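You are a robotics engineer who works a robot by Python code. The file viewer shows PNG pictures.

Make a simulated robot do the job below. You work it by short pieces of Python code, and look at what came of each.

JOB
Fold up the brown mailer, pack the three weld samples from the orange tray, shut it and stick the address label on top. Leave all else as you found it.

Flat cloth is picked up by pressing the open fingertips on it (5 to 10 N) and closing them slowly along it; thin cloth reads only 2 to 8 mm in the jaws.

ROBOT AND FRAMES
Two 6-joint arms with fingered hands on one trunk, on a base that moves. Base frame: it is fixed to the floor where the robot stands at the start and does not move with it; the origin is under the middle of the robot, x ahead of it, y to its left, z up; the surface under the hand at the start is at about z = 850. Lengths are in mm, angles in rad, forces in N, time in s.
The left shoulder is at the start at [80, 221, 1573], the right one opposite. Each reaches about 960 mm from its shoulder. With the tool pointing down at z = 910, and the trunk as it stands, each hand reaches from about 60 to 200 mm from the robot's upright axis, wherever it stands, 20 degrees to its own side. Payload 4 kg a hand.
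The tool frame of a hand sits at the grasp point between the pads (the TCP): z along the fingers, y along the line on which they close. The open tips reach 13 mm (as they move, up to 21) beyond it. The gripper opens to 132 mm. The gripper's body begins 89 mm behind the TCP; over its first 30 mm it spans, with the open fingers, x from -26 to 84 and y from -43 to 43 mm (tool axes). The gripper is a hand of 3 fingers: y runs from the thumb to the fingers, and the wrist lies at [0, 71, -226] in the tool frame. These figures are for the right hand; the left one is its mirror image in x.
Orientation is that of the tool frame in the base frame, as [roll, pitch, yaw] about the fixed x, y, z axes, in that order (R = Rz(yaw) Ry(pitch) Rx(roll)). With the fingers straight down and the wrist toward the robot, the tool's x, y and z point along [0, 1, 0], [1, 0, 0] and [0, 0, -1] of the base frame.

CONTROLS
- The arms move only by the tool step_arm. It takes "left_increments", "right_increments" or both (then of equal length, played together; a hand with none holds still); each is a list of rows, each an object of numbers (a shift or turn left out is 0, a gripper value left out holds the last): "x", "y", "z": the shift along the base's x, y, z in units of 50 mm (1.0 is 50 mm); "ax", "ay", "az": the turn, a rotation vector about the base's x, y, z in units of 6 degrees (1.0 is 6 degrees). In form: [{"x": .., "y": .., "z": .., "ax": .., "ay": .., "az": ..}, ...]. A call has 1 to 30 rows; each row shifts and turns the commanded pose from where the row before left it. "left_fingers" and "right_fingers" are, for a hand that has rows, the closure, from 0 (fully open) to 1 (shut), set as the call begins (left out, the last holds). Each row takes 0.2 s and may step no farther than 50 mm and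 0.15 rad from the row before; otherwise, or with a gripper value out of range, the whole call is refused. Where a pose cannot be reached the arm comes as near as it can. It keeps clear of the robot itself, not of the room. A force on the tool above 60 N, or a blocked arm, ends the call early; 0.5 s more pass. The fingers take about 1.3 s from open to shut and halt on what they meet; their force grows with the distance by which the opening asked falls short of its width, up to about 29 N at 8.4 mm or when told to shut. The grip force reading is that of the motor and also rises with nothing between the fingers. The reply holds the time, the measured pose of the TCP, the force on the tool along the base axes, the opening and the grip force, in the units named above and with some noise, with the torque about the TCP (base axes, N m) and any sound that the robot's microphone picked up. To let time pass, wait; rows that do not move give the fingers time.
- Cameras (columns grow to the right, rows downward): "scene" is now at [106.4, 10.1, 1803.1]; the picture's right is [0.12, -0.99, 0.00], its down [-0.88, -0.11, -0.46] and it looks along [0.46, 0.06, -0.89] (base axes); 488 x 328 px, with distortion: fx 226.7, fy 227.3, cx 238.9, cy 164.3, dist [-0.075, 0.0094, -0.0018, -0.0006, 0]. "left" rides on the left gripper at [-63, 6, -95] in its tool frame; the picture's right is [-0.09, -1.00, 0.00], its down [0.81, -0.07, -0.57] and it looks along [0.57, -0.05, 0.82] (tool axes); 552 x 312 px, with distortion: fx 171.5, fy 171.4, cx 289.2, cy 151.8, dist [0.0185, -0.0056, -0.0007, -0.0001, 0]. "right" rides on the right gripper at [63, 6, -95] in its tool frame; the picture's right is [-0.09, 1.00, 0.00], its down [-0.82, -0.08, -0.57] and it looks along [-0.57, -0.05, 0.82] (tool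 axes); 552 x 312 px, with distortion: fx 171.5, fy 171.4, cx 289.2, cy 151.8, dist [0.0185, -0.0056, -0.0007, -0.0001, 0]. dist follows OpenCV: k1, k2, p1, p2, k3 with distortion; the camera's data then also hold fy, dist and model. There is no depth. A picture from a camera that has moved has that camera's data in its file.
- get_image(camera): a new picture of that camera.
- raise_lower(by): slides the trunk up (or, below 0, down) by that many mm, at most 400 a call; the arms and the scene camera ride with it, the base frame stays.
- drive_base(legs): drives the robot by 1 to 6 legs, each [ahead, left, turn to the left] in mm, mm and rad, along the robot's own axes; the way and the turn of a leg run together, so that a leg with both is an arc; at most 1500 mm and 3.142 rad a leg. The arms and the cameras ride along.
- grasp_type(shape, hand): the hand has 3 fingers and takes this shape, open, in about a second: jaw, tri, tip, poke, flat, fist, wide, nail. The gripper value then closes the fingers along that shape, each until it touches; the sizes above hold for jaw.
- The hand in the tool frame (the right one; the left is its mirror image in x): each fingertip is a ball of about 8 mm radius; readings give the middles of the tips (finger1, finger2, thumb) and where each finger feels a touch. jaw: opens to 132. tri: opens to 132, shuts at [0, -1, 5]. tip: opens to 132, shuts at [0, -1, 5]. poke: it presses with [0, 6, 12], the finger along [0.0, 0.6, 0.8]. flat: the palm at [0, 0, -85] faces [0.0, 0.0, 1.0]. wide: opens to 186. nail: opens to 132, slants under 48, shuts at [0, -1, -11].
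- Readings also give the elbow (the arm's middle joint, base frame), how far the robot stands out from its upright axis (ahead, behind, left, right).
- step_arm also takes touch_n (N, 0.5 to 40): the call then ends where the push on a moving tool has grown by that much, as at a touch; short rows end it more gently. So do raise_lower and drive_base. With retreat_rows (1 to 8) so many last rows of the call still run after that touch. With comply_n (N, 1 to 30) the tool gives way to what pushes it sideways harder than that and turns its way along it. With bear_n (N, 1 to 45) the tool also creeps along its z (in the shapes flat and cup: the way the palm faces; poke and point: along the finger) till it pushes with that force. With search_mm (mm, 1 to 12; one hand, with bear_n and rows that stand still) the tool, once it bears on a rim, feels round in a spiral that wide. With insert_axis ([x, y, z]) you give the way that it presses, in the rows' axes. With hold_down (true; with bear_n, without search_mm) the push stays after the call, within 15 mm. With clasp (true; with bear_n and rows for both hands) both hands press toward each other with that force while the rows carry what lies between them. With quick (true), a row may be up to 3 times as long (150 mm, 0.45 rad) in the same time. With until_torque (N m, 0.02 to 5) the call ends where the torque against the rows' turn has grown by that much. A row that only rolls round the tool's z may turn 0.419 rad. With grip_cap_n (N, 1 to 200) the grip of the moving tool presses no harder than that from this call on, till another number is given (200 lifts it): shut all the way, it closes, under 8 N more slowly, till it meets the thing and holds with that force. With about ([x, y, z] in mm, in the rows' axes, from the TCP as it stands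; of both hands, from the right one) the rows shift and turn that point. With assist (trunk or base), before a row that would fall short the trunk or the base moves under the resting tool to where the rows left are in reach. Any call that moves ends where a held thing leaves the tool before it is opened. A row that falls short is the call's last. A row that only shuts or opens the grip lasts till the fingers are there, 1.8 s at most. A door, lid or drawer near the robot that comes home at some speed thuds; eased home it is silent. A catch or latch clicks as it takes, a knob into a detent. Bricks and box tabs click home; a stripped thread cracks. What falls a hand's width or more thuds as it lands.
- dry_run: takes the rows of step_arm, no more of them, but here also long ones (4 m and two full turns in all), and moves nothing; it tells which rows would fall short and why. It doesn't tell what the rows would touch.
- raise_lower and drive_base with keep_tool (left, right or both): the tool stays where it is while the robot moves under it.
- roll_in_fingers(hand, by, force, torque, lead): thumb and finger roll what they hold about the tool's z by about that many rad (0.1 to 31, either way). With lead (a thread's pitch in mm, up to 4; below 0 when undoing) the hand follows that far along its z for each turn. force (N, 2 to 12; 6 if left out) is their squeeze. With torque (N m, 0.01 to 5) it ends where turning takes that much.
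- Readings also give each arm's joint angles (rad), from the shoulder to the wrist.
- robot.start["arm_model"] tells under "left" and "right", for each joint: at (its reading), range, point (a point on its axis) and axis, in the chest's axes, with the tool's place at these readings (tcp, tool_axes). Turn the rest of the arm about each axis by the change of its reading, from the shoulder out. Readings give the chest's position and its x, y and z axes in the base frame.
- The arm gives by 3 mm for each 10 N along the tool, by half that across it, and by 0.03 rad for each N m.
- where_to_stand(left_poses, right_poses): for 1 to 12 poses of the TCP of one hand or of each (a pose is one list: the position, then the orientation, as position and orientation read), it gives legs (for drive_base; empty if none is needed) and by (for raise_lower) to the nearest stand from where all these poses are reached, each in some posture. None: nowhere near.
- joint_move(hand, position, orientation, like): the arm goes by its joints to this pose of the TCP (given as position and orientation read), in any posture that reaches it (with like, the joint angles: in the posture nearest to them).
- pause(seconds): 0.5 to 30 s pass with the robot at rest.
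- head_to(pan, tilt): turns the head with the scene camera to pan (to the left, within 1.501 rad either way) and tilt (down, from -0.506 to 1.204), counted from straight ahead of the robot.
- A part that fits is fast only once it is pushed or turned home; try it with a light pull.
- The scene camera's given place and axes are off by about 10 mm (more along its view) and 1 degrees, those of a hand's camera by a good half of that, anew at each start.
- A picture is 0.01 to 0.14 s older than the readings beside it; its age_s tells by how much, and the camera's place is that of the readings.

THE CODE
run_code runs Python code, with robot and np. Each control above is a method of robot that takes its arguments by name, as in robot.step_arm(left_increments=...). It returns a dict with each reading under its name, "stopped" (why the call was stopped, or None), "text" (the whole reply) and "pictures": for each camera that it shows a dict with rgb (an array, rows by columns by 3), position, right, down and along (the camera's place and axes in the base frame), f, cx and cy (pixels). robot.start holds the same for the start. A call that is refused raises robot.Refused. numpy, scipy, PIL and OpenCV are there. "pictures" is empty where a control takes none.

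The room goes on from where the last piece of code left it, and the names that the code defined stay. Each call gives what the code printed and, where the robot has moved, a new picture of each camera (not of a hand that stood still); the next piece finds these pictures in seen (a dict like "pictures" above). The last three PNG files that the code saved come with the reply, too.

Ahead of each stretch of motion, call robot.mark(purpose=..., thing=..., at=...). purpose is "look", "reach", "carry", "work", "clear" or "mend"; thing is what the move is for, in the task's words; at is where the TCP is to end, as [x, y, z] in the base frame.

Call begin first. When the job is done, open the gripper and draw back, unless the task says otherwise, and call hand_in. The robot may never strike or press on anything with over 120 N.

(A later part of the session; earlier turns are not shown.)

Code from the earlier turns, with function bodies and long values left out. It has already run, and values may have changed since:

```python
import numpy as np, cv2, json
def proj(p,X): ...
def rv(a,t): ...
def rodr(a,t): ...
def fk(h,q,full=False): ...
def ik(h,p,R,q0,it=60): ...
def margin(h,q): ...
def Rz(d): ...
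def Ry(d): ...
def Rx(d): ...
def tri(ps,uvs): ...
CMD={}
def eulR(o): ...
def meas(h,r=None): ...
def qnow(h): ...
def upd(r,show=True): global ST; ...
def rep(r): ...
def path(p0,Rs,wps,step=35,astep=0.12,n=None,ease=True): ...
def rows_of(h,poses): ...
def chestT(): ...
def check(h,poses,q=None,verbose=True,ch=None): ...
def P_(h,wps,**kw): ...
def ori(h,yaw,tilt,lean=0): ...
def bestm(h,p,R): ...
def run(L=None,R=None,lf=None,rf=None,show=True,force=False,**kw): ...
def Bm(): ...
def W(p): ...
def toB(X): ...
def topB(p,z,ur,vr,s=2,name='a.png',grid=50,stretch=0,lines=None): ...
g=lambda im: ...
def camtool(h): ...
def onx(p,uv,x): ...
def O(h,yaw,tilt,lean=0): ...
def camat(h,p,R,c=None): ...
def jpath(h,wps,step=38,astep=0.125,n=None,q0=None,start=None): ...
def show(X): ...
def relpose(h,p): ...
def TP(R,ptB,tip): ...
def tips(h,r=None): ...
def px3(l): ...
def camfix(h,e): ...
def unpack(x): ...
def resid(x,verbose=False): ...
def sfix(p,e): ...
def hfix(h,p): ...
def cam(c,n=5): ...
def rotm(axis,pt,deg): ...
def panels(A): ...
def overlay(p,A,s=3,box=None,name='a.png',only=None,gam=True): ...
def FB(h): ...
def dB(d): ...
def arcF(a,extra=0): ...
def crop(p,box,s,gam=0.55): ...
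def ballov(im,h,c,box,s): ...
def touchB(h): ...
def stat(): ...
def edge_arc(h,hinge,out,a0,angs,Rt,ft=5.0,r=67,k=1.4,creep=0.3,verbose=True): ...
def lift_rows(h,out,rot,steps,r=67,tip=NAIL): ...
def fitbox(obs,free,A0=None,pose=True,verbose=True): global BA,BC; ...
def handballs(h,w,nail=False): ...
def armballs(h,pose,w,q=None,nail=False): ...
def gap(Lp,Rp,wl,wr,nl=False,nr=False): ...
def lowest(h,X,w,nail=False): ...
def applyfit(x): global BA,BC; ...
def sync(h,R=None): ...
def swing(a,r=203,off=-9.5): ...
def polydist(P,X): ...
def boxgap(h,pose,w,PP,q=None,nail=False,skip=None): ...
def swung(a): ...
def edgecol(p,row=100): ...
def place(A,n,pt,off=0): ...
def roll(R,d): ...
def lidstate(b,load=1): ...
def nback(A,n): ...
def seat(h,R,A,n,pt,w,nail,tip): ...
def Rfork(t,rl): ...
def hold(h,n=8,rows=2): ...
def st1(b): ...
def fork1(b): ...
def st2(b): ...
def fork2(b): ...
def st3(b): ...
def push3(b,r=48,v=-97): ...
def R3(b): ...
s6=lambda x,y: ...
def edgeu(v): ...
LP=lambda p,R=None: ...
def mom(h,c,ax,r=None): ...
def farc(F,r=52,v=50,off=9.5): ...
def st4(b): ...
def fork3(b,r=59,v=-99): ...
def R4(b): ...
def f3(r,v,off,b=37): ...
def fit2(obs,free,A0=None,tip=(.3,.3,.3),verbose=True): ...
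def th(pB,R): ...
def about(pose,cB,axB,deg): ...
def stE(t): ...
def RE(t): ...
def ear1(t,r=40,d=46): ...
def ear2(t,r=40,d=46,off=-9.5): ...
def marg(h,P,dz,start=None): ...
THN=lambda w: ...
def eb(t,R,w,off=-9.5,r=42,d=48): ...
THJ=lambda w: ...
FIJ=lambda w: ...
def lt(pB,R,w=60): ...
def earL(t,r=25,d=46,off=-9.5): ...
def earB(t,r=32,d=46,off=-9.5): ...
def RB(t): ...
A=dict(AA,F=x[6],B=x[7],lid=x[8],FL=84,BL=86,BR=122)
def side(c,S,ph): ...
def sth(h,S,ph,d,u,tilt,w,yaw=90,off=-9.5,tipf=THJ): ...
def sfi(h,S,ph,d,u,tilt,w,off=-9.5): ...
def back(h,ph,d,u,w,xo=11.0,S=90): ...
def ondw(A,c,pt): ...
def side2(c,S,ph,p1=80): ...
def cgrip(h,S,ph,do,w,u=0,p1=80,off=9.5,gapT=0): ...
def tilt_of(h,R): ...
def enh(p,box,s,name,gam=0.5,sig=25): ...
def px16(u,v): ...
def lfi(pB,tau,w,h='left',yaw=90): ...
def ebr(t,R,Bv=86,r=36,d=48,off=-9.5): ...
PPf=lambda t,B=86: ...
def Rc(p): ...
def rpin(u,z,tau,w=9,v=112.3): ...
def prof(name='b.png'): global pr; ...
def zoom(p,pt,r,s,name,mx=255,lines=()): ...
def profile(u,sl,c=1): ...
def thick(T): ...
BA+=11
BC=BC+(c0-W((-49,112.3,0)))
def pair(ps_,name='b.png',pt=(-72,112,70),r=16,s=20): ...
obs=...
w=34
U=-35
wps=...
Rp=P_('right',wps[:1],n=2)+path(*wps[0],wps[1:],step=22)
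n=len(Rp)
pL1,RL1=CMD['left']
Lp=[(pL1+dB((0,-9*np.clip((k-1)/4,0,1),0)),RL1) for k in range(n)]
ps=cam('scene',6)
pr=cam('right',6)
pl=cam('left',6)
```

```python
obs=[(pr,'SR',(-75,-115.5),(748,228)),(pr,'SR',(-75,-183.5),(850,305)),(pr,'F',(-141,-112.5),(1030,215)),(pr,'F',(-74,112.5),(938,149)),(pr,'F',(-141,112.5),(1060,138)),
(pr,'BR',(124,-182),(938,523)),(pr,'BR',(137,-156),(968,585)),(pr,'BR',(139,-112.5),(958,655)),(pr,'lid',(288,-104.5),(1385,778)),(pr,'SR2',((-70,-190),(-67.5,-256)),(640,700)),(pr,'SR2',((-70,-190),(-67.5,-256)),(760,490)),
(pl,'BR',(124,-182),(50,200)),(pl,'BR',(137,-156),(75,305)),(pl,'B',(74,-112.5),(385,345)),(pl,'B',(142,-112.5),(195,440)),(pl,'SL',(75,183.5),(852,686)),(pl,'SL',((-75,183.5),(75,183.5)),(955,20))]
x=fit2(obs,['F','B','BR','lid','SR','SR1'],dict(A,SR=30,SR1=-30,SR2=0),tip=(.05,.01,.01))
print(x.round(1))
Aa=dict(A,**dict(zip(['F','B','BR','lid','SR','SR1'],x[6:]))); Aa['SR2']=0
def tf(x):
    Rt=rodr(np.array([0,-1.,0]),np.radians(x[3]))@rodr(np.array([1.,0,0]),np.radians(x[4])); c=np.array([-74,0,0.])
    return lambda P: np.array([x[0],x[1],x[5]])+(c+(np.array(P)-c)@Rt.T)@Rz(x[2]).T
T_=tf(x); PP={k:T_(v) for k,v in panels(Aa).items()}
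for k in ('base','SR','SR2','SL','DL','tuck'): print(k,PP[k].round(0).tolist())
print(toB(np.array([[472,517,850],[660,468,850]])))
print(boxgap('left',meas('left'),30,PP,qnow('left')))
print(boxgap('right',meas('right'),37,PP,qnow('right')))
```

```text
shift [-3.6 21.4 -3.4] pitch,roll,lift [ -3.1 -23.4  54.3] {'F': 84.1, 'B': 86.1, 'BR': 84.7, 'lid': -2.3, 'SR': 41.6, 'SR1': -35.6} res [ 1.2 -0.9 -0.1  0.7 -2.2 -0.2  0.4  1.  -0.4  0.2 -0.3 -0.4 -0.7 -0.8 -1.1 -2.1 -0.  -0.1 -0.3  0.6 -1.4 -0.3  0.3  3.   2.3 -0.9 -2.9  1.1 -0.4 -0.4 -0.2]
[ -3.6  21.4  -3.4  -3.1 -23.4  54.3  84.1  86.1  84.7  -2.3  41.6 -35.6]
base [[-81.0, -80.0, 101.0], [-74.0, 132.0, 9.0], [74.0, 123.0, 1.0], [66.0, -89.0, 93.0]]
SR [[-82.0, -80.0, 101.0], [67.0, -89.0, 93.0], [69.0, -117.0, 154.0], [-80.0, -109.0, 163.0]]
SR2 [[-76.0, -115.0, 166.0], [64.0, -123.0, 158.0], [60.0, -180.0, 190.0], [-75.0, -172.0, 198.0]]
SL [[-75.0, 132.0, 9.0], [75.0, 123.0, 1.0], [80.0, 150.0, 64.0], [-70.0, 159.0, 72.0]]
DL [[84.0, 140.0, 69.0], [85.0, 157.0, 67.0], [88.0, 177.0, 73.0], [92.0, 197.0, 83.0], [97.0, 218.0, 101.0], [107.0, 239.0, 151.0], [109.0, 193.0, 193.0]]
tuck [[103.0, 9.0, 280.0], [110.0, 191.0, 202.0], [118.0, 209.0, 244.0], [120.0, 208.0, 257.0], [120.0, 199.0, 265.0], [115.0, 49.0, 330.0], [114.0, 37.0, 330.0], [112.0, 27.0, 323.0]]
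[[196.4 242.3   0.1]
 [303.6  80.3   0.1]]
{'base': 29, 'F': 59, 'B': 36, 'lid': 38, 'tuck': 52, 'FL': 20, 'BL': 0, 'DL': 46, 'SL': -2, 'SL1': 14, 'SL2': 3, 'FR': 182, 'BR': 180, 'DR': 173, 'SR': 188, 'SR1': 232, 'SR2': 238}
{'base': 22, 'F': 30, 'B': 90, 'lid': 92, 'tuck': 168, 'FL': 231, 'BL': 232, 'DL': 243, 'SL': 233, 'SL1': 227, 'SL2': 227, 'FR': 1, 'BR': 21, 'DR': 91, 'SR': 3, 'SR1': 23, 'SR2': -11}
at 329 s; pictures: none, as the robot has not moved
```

```python
w=34; U=-35
R50=O('right',90,50)
wps=[lt((U,v,z),R50,w) for v,z in ((-116,116),(-136,107),(-174,87),(-208,54),(-224,23))]
Rp=P_('right',wps,step=20)
n=len(Rp); print(n)
pL2,RL2=CMD['left']
Lp=[(pL2+dB((0,-3,-8))*np.clip((k-1)/4,0,1),RL2) for k in range(n)]
check('right',Rp); print(gap(Lp,Rp,30,w))
robot.mark(purpose='mend',thing="set the tipped mailer flat again",at=Rp[-1][0].round().tolist())
r=run(L=Lp,R=Rp)
stat()
pr=cam('right',6); pl=cam('left',4)
overlay(pr,None,s=3,name='a.png'); overlay(pl,None,s=3,name='b.png')
```

```text
9
right n 9 min margin 0.24 bad [] q [0.16, 0.4, 1.0, 0.16, -1.48, -2.0]
[194, 208, 220, 233, 244, 254, 265, 273, 280]
t=332.4 stop=None
 l p=[421.3, 314.2, 896.9] F=[-0.1, -0.4, -0.3] T=[-0.02, 0.02, 0.0] w=27.4 g=0.0
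 r p=[602.0, 23.6, 896.8] F=[-0.2, 0.6, -1.2] T=[0.0, 0.01, 0.01] w=34.0 g=0.0
  left joints allow a turn about the tool's z of: [1.396, -1.047]
  right joints allow a turn about the tool's z of: [0.873, -0.873]
   left off [ 0.1 -0.2  0. ] rot [0.3 0.4 0.4]
   right off [-0.3 -1.8  1.2] rot [0.1 0.2 0.2]
left tips [[10.9, 105.0, 58.0], [35.1, 105.3, 57.9], [22.8, 140.2, 29.3]] F_B [-0.3 -0.2 -0.3] touch None
right tips [[-48.0, -191.1, 62.9], [-23.7, -191.7, 62.6], [-36.6, -225.0, 24.7]] F_B [ 0.3  0.6 -1.2] touch None
at 333 s; pictures: scene, right, left, a.png, b.png
```

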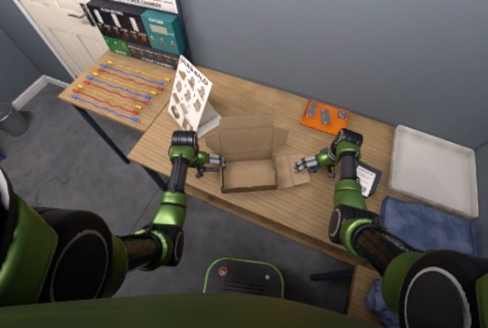

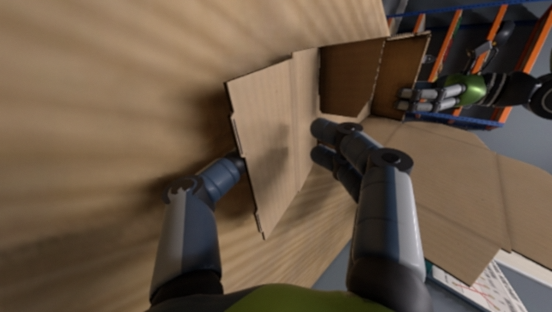

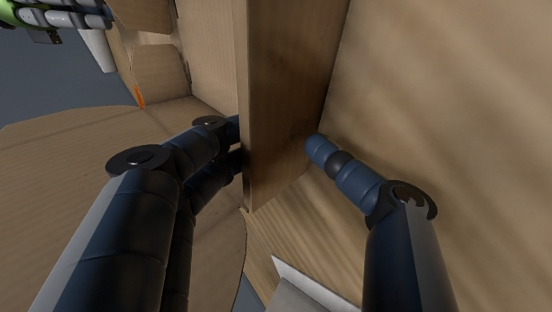

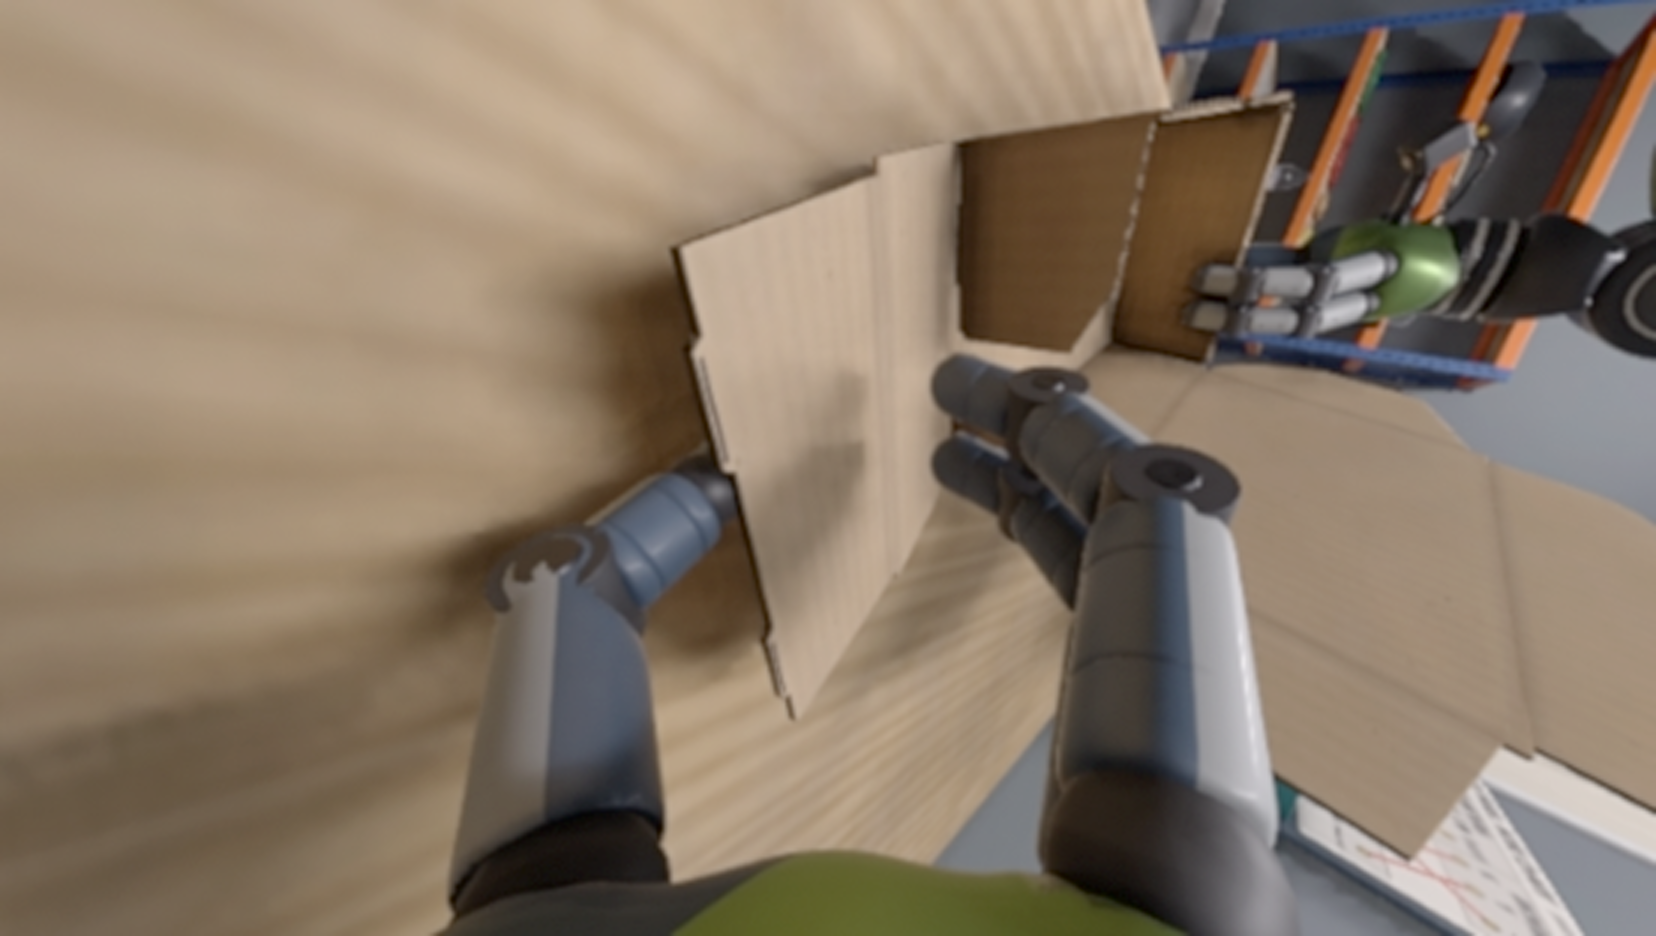

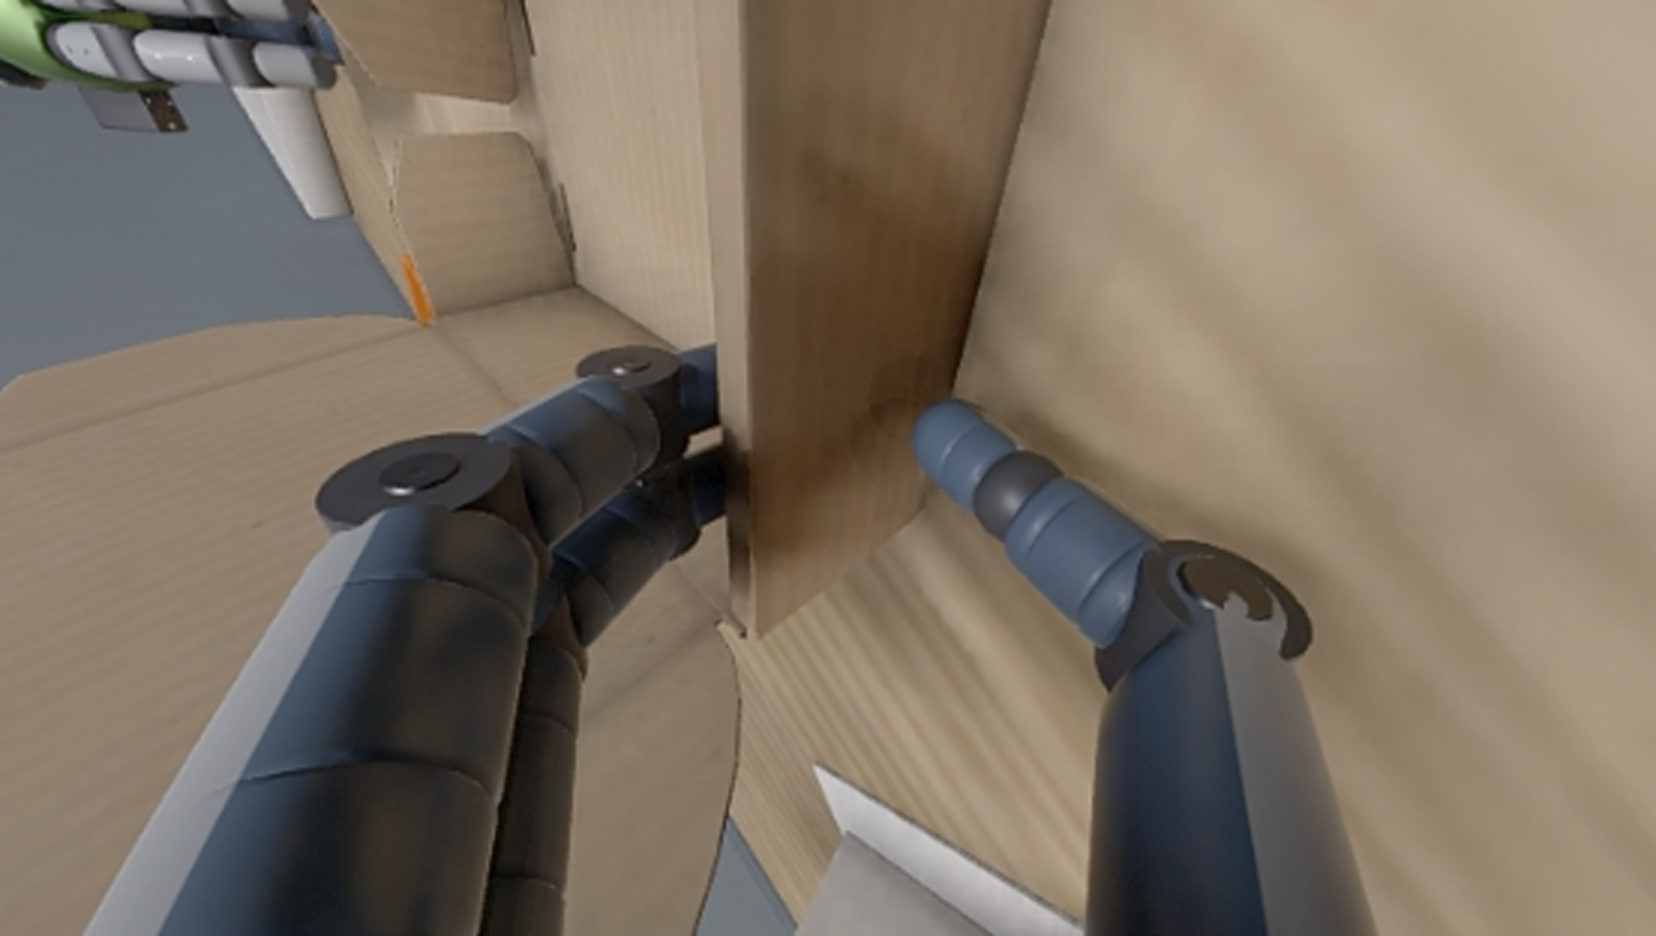

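```python
obs=[(pr,'SR2',(-67.5,-256),(678,248)),(pr,'SR2',(67.5,-256),(794,718)),(pr,'SR',(-75,-183.5),(878,158)),(pr,'F',(-74,-112.5),(960,142)),(pr,'F',(-141,-112.5),(1158,114)),(pr,'F',(-141,112.5),(1292,95)),
(pr,'FR',(-77,-182),(962,333)),(pr,'FR',(-124,-182),(1070,351)),(pr,'FR',(-137,-156),(1115,298)),(pr,'lid',(288,-104.5),(1500,746)),(pr,'DR',(260,-163.5),(1410,858)),
(pl,'BR',(124,-182),(402,135)),(pl,'B',(74,-112.5),(578,286)),(pl,'B',(142,-112.5),(432,320)),(pl,'SL',(75,183.5),(752,637)),(pl,'FR',(-77,-182),(515,100)),(pl,'FR',(-124,-182),(378,86))]
fr=['F','FR','B','BR','lid','SR','SR1']
x=fit2(obs,fr,dict(A,SR=12,SR1=5,SR2=0),tip=(.3,.3,.3))
applyfit(x); A.update(dict(zip(fr,x[6:]))); A['SR2']=0
print(BC,BA); stat()
overlay(pr,A,s=3,name='a.png')
```

```text
shift [-12.    9.6  -2.4] pitch,roll,lift [ 0.  -0.6  1.8] {'F': 86.8, 'FR': 84.9, 'B': 86.4, 'BR': 93.0, 'lid': -7.0, 'SR': 15.4, 'SR1': -3.3} res [ 0.3  0.7  0.1 -3.3 -0.1 -0.4 -0.7  1.   0.9  2.9 -1.9  0.6 -0.9  0.4 -0.2 -0.1  1.5 -6.4  3.6  3.7 -2.8 -1.4 -0.5  0.7  0.5 -0.9 -2.6 -0.9 -0.1 -0.8  1.1  0.3 -0.6 -0.9]
[472.3 204.6 849.9] 39.54941118618611
left tips [[18.9, 96.2, 58.0], [43.1, 97.5, 57.9], [29.4, 131.8, 29.3]] F_B [-0.3 -0.2 -0.3] touch None
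right tips [[-27.7, -202.1, 62.9], [-3.4, -201.7, 62.6], [-14.9, -235.5, 24.7]] F_B [ 0.2  0.6 -1.2] touch None
at 333 s; pictures: a.png
```

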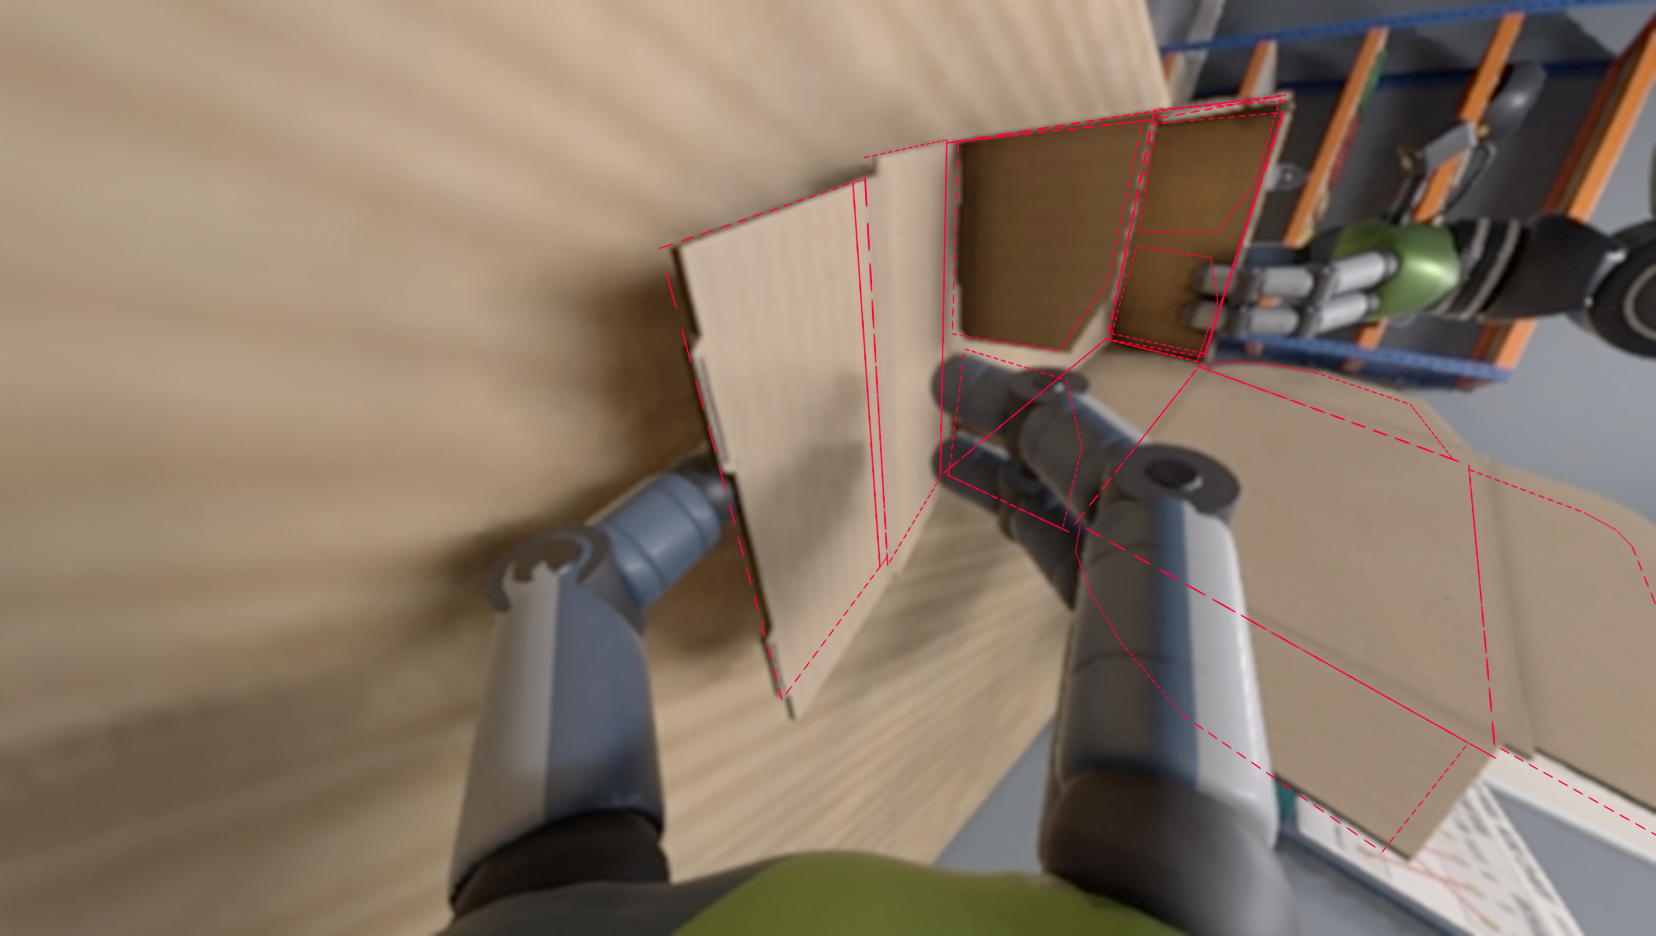

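```python
w=28
R28=O('left',90,27)
p,R=CMD['left']
wps=[(p+dB((0,-3,30)),R),lt((25,124,92),O('left',90,36),w),lt((20,70,92),O('left',90,30),w),lt((16,26,45),R28,w),lt((15,22,13),R28,w)]
Lp=P_('left',wps,step=34); print(len(Lp))
qs,_,_=check('left',Lp); PP=panels(A)
print([min(boxgap('left',x,w,PP,q).items(),key=lambda t:t[1]) for x,q in zip(Lp,qs)])
print(boxgap('left',Lp[-1],w,PP,qs[-1]))
print(gap(Lp,None,w,34))
# gap to the right hand in its later poses
for nm,pose,wr in (('prefold',sth('right',82,120,42,-20,28,34),34),('c1',cgrip('right',87,98,48,66,u=-40)[0],66),('pinch',(TP(O('right',90,4),(-42,-112.5,30),(0,0,4.5)),O('right',90,4)),9)):
    print(nm,gap([Lp[-1]],[pose],w,wr))
```

```text
7
left n 7 min margin 0.18 bad [] q [-0.29, 0.24, 1.28, -0.2, -1.63, -1.07]
[('SL', 4), ('SL', 15), ('SL1', 17), ('SL1', 29), ('SL1', 21), ('SL1', 28), ('base', 3)]
{'base': 3, 'F': 37, 'B': 39, 'lid': 39, 'tuck': 45, 'FL': 36, 'BL': 30, 'DL': 50, 'SL': 30, 'SL1': 24, 'SL2': 24, 'FR': 92, 'BR': 82, 'DR': 92, 'SR': 93, 'SR1': 154, 'SR2': 160}
[279, 276, 246, 216, 191, 169, 166]
prefold [1]
c1 [26]
pinch [0]
at 333 s; pictures: none, as the robot has not moved
```

```python
Rposes=[(sth('right',82,120,42,-15,30,34),34),(cgrip('right',87,98,48,66,u=-35)[0],66),((TP(O('right',90,4),(-35,-112.5,30),(0,0,4.5)),O('right',90,4)),9)]
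RB_=[armballs('right',p,w_,check('right',P_('right',[p]),verbose=False)[0][-1]) for p,w_ in Rposes]
PPw={k:v for k,v in panels(dict(A,**side('R',88,90))).items() if k!='base'}
res=[]
for yaw in (90,75,60,45):
  for tau in (25,31,37):
    for u in (0,20,35):
      for v in (15,30,45):
        pose=lt((u,v,11),O('left',yaw,tau),28)
        qs,bad,mg=check('left',[pose],verbose=False)
        if bad: continue
        AL=armballs('left',pose,28,qs[0])
        gp=[int((np.linalg.norm(AL[:,None,:3]-B[None,:,:3],axis=2)-AL[:,None,3]-B[None,:,3]).min()) for B in RB_]
        bg=min(boxgap('left',pose,28,PPw,qs[0]).items(),key=lambda t:t[1])
        res.append((min(min(gp)*0.6,bg[1]),yaw,tau,u,v,gp,bg,round(mg,2)))
res.sort(key=lambda t:-t[0])
for x in res[:12]: print(x)
```

```text
(11, 75, 37, 35, 15, [19, 44, 27], ('B', 11), np.float64(0.46))
(10, 90, 31, 35, 30, [21, 45, 28], ('SL1', 10), np.float64(0.44))
(10, 75, 31, 35, 30, [25, 50, 21], ('B', 10), np.float64(0.39))
(9.6, 90, 37, 35, 15, [16, 39, 37], ('SL1', 14), np.float64(0.49))
(9.6, 45, 37, 0, 30, [19, 40, 16], ('F', 18), np.float64(0.41))
(9.0, 75, 31, 20, 30, [16, 39, 15], ('SL1', 11), np.float64(0.37))
(8.4, 90, 31, 20, 30, [14, 36, 20], ('SL1', 10), np.float64(0.42))
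(8.4, 45, 31, 20, 45, [29, 42, 14], ('B', 11), np.float64(0.31))
(8.4, 45, 37, 20, 30, [25, 35, 14], ('B', 13), np.float64(0.42))
(8, 60, 37, 0, 30, [17, 36, 24], ('SL1', 8), np.float64(0.42))
(8, 60, 37, 20, 30, [24, 47, 26], ('SL1', 8), np.float64(0.43))
(7.199999999999999, 90, 31, 0, 30, [14, 28, 12], ('SL1', 10), np.float64(0.4))
at 333 s; pictures: none, as the robot has not moved
```

```python
w=28
Rh=O('left',74,35)
p,R=CMD['left']
wps=[(p+dB((0,-3,30)),R),lt((27,124,92),O('left',86,40),w),lt((26,72,86),O('left',80,37),w),lt((25,30,42),Rh,w),lt((25,22,13),Rh,w)]
Lp=P_('left',wps,step=34); print(len(Lp))
qs,_,_=check('left',Lp); PP=panels(A)
print([min(boxgap('left',x,w,PP,q).items(),key=lambda t:t[1]) for x,q in zip(Lp,qs)])
print(boxgap('left',Lp[-1],w,PP,qs[-1]))
robot.mark(purpose='reach',thing="hold the mailer down by its floor",at=Lp[-1][0].round().tolist())
r=run(L=Lp)
robot.mark(purpose='work',thing="hold the mailer down by its floor",at=Lp[-1][0].round().tolist())
r=hold('left',14); rep(r); stat()
pr=cam('right',6); overlay(pr,A,s=3,name='a.png')
```

```text
7
left n 7 min margin 0.24 bad [] q [-0.23, 0.19, 1.34, -0.06, -1.59, -0.85]
[('SL', 4), ('SL', 12), ('SL1', 13), ('SL1', 20), ('SL1', 10), ('SL1', 19), ('base', 3)]
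{'base': 3, 'F': 35, 'B': 20, 'lid': 22, 'tuck': 50, 'FL': 28, 'BL': 23, 'DL': 52, 'SL': 20, 'SL1': 13, 'SL2': 13, 'FR': 97, 'BR': 83, 'DR': 95, 'SR': 96, 'SR1': 156, 'SR2': 162}
t=334.5 stop=None
 l p=[492.5, 227.3, 880.2] F=[-0.1, 0.2, 0.8] T=[0.05, 0.0, -0.03] w=27.4 g=0.0
 r p=[601.8, 23.8, 896.6] F=[0.8, -0.8, 0.4] T=[-0.03, 0.02, -0.02] w=34.0 g=0.1
  left_touch: [None, None, [0.9, -24.2, 15.9]]
  left joints allow a turn about the tool's z of: [1.745, -4.014]
   left off [ 1.4 -1.   0.6] rot [0.3 0.6 0.4]
t=335.6 stop=None
 l p=[489.5, 228.4, 875.9] F=[-3.7, 0.9, 11.6] T=[0.09, 0.17, 0.05] w=26.7 g=0.0
 r p=[601.5, 23.3, 895.6] F=[-0.7, -0.5, -0.5] T=[0.03, 0.0, -0.01] w=34.0 g=0.1
  left_mean force: [-2.61, 1.09, 7.34]
  left_still pressing with: 14
  left_touch: [None, None, [0.3, -20.5, 12.8]]
  right_mean force: [-0.21, -0.05, -0.38]
  left joints allow a turn about the tool's z of: [1.745, -4.014]
left tips [[22.7, -16.8, 34.3], [45.8, -9.5, 34.3], [24.6, 19.7, 13.1]] F_B [-2.3  3.  11.6] touch [None, None, [25.9, 16.9, 3.9]]
right tips [[-28.3, -202.0, 61.7], [-4.0, -201.6, 61.4], [-15.5, -235.4, 23.5]] F_B [-0.9  0.1 -0.5] touch None
at 336 s; pictures: scene, left, a.png
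```

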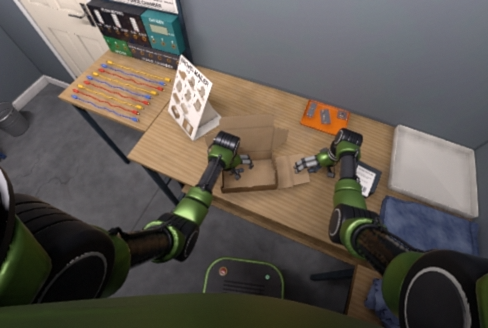

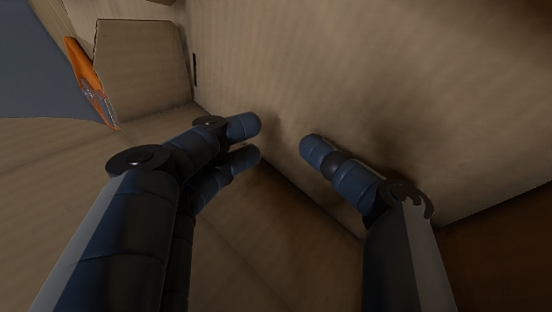

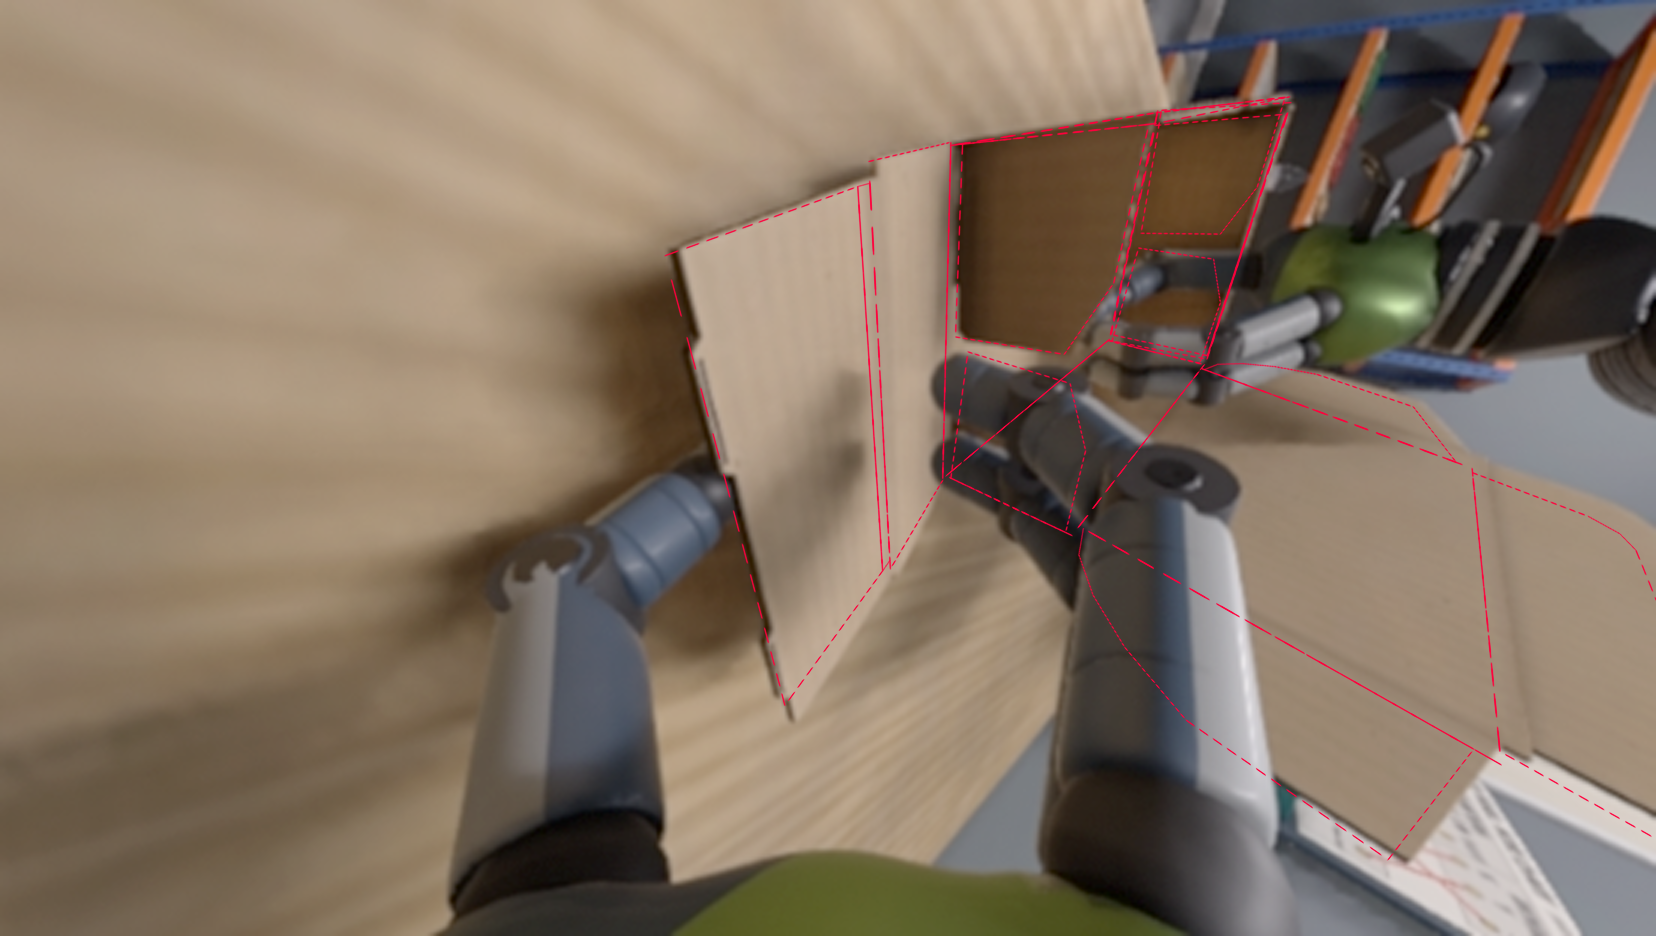

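```python
w=34; U=-17
wps=[sth('right',S,ph,d,U,t,w) for S,ph,d,t in ((22,7,49,51),(33,13,50,52),(46,20,50,52),(60,27,49,52),(74,34,48,51),(85,42,47,50))]
Rp=P_('right',wps,step=22)
print(len(Rp)); check('right',Rp); print(gap(None,Rp,28,w))
robot.mark(purpose='work',thing="raise the mailer's right side wall",at=Rp[-1][0].round().tolist())
r=run(R=Rp)
stat()
pr=cam('right',6); pl=cam('left',4)
A.update(side('R',85,42)); A.update(FR=90,BR=90)
overlay(pr,A,s=3,name='a.png'); overlay(pl,A,s=3,name='b.png')
```

```text
9
right n 9 min margin 0.23 bad [] q [-0.1, 0.25, 1.5, 0.18, -1.77, -1.64]
[173, 168, 160, 149, 136, 123, 107, 91, 74]
t=338.1 stop=None
 l p=[492.0, 227.2, 879.4] F=[-1.6, -2.0, 15.4] T=[0.03, 0.19, 0.03] w=26.9 g=0.1
 r p=[512.5, 127.5, 993.0] F=[1.0, -2.1, -0.4] T=[-0.07, -0.04, 0.01] w=34.3 g=0.0
  left_still pressing with: 14
  left_touch: [None, None, [0.3, -24.3, 13.6]]
  right_touch: [None, None, [-3.1, -28.4, 13.2]]
  right joints allow a turn about the tool's z of: [0.349, -1.396]
   right off [-1.2 -0.4  2.2] rot [ 0.2 -0.1  0.2]
left tips [[23.8, -19.3, 37.9], [46.9, -12.1, 37.9], [23.5, 20.6, 13.3]] F_B [-2.5 -0.5 15.4] touch [None, None, [26.3, 16.9, 4.6]]
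right tips [[-29.8, -64.4, 159.0], [-5.5, -65.0, 158.8], [-18.2, -98.4, 120.9]] F_B [-0.6 -2.3 -0.4] touch [None, None, [-14.9, -93.1, 112.9]]
at 338 s; pictures: scene, right, left, a.png, b.png
```

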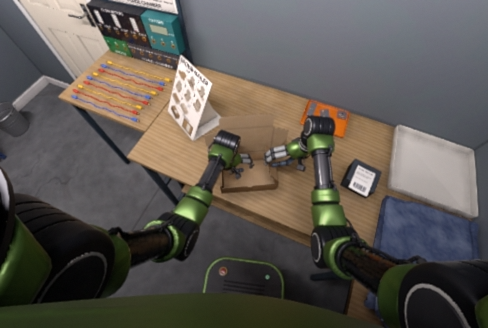

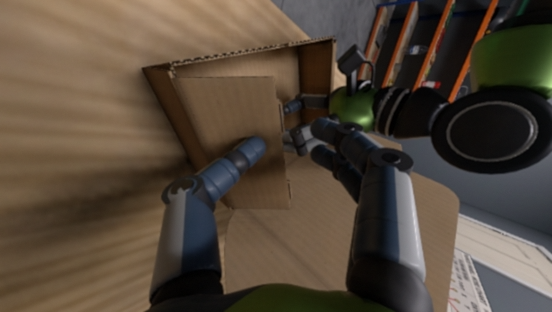

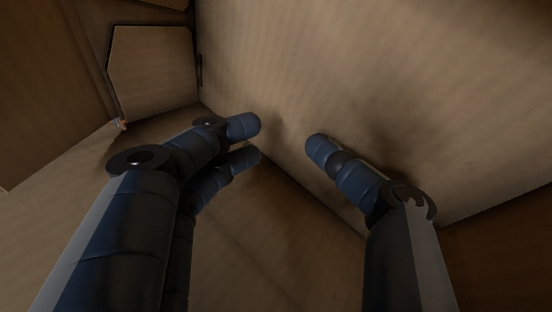

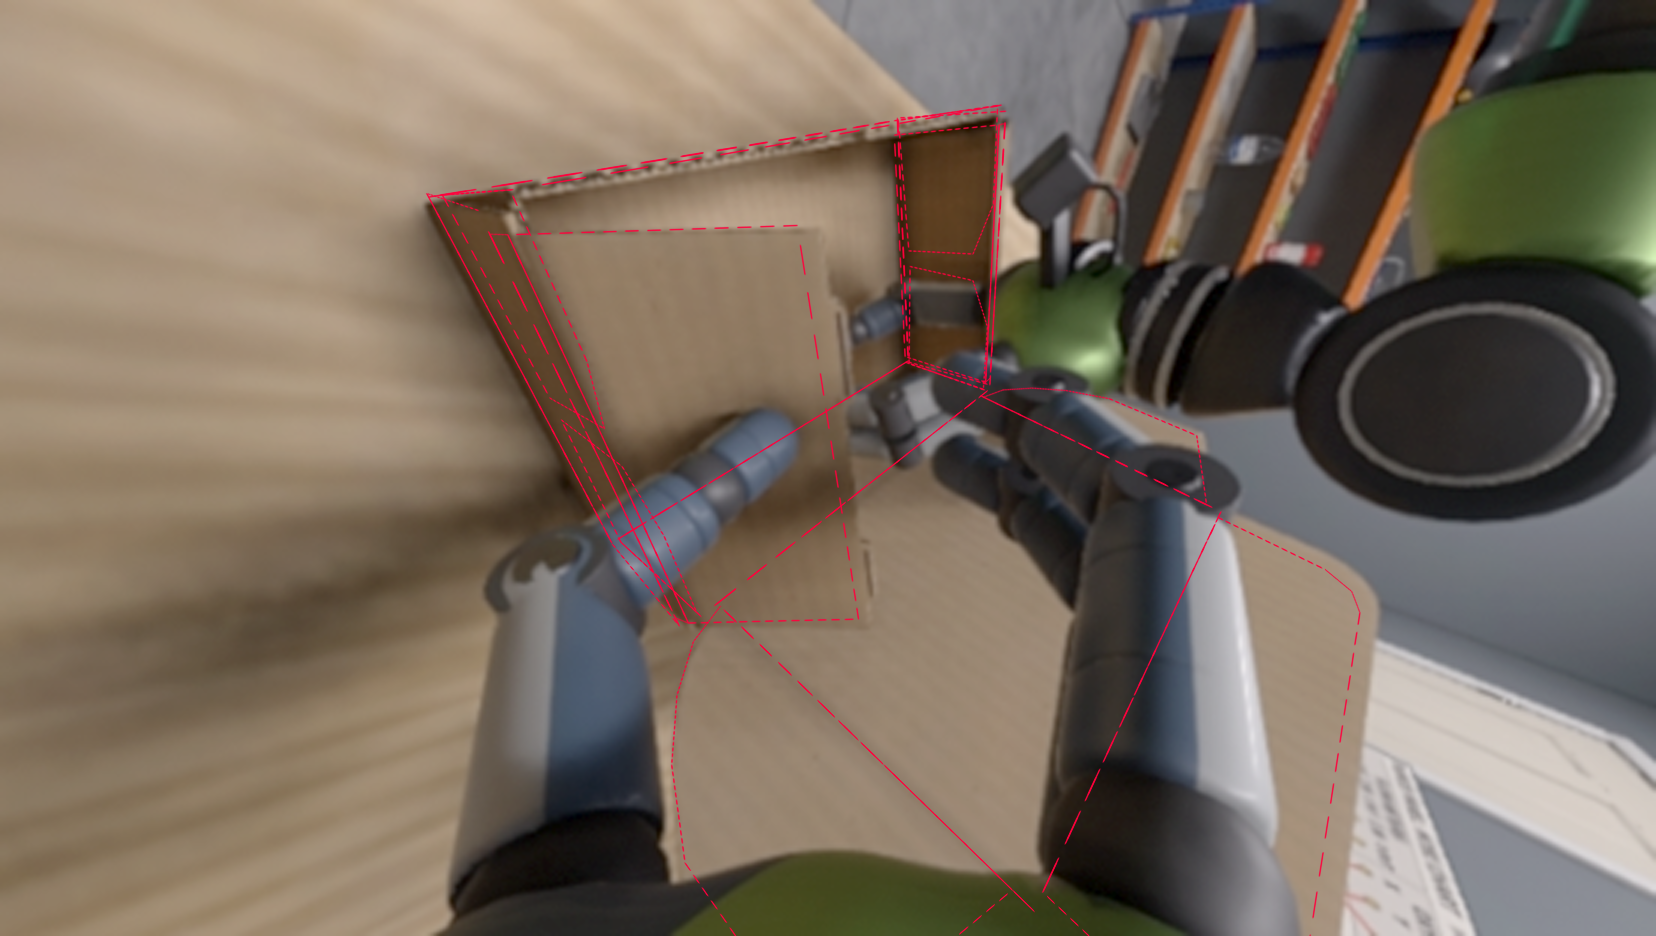

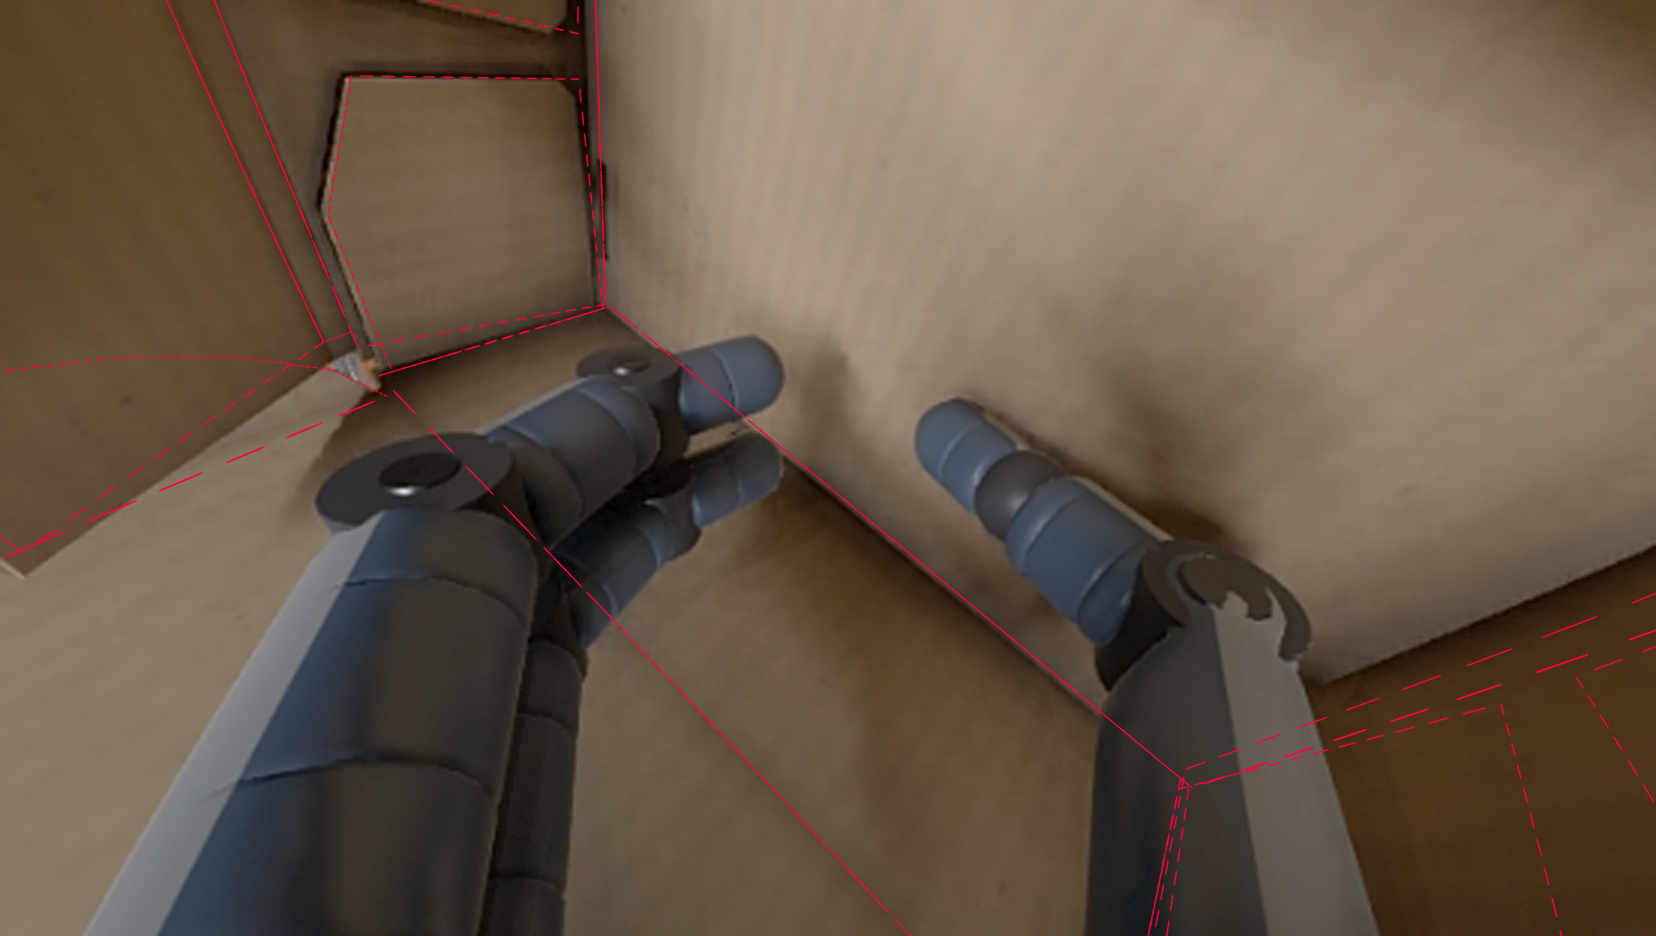

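```python
r=upd(robot.pause(seconds=1.0),False)
print(np.array(r['right_mean force'])@Bm(), np.array(r['left_mean force'])@Bm()); stat()
pr=cam('right',6); pl=cam('left',6)
obs=[(pr,'SR2',(-67.5,-256),(820,230)),(pr,'SR2',(67.5,-256),(868,617)),(pr,'SR',(-75,-115.5),(428,203)),(pr,'F',(-141,-112.5),(516,192)),(pr,'F',(-141,112.5),(1005,112)),(pr,'SR2',(-70,-190),(530,236)),(pr,'SR2',(70,-190),(695,628)),
(pl,'BR',(124,-182),(343,75)),(pl,'BR',(137,-156),(322,210)),(pl,'B',(74,-112.5),(605,308)),(pl,'B',(142,-112.5),(385,392)),(pl,'SR2',(67.5,-256),(22,575))]
fr=['F','B','BR','SR','SR1','SR2']
x=fit2(obs,fr,dict(A),tip=(1,1,1))
overlay(pr,None,s=5,box=(120,30,360,230),name='a.png')
```

```text
[-0.2 -2.6  0.7] [-2.8 -1.8 14.9]
left tips [[23.9, -19.4, 38.0], [47.0, -12.2, 38.0], [23.6, 20.4, 13.3]] F_B [-3.  -1.6 13.8] touch [None, None, [26.4, 16.0, 3.8]]
right tips [[-29.6, -64.1, 159.3], [-5.3, -64.7, 159.0], [-18.1, -98.0, 121.1]] F_B [-0.5 -1.9  2. ] touch [None, None, [-14.7, -91.0, 112.6]]
shift [ 2.6 -0.1 -0.4] pitch,roll,lift [ 0.1 -0.3  0.4] {'F': 85.2, 'B': 87.0, 'BR': 85.7, 'SR': 89.3, 'SR1': -0.1, 'SR2': 36.8} res [-2.3  0.2 -0.7  0.6  1.8 -1.4  0.   0.2 -1.9 -0.5  0.4  0.6  0.8 -2.5 -0.4 -0.2 -0.   1.6  0.7 -0.1 -3.7 -5.4  0.3  0.3]
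at 339 s; pictures: scene, a.png
```

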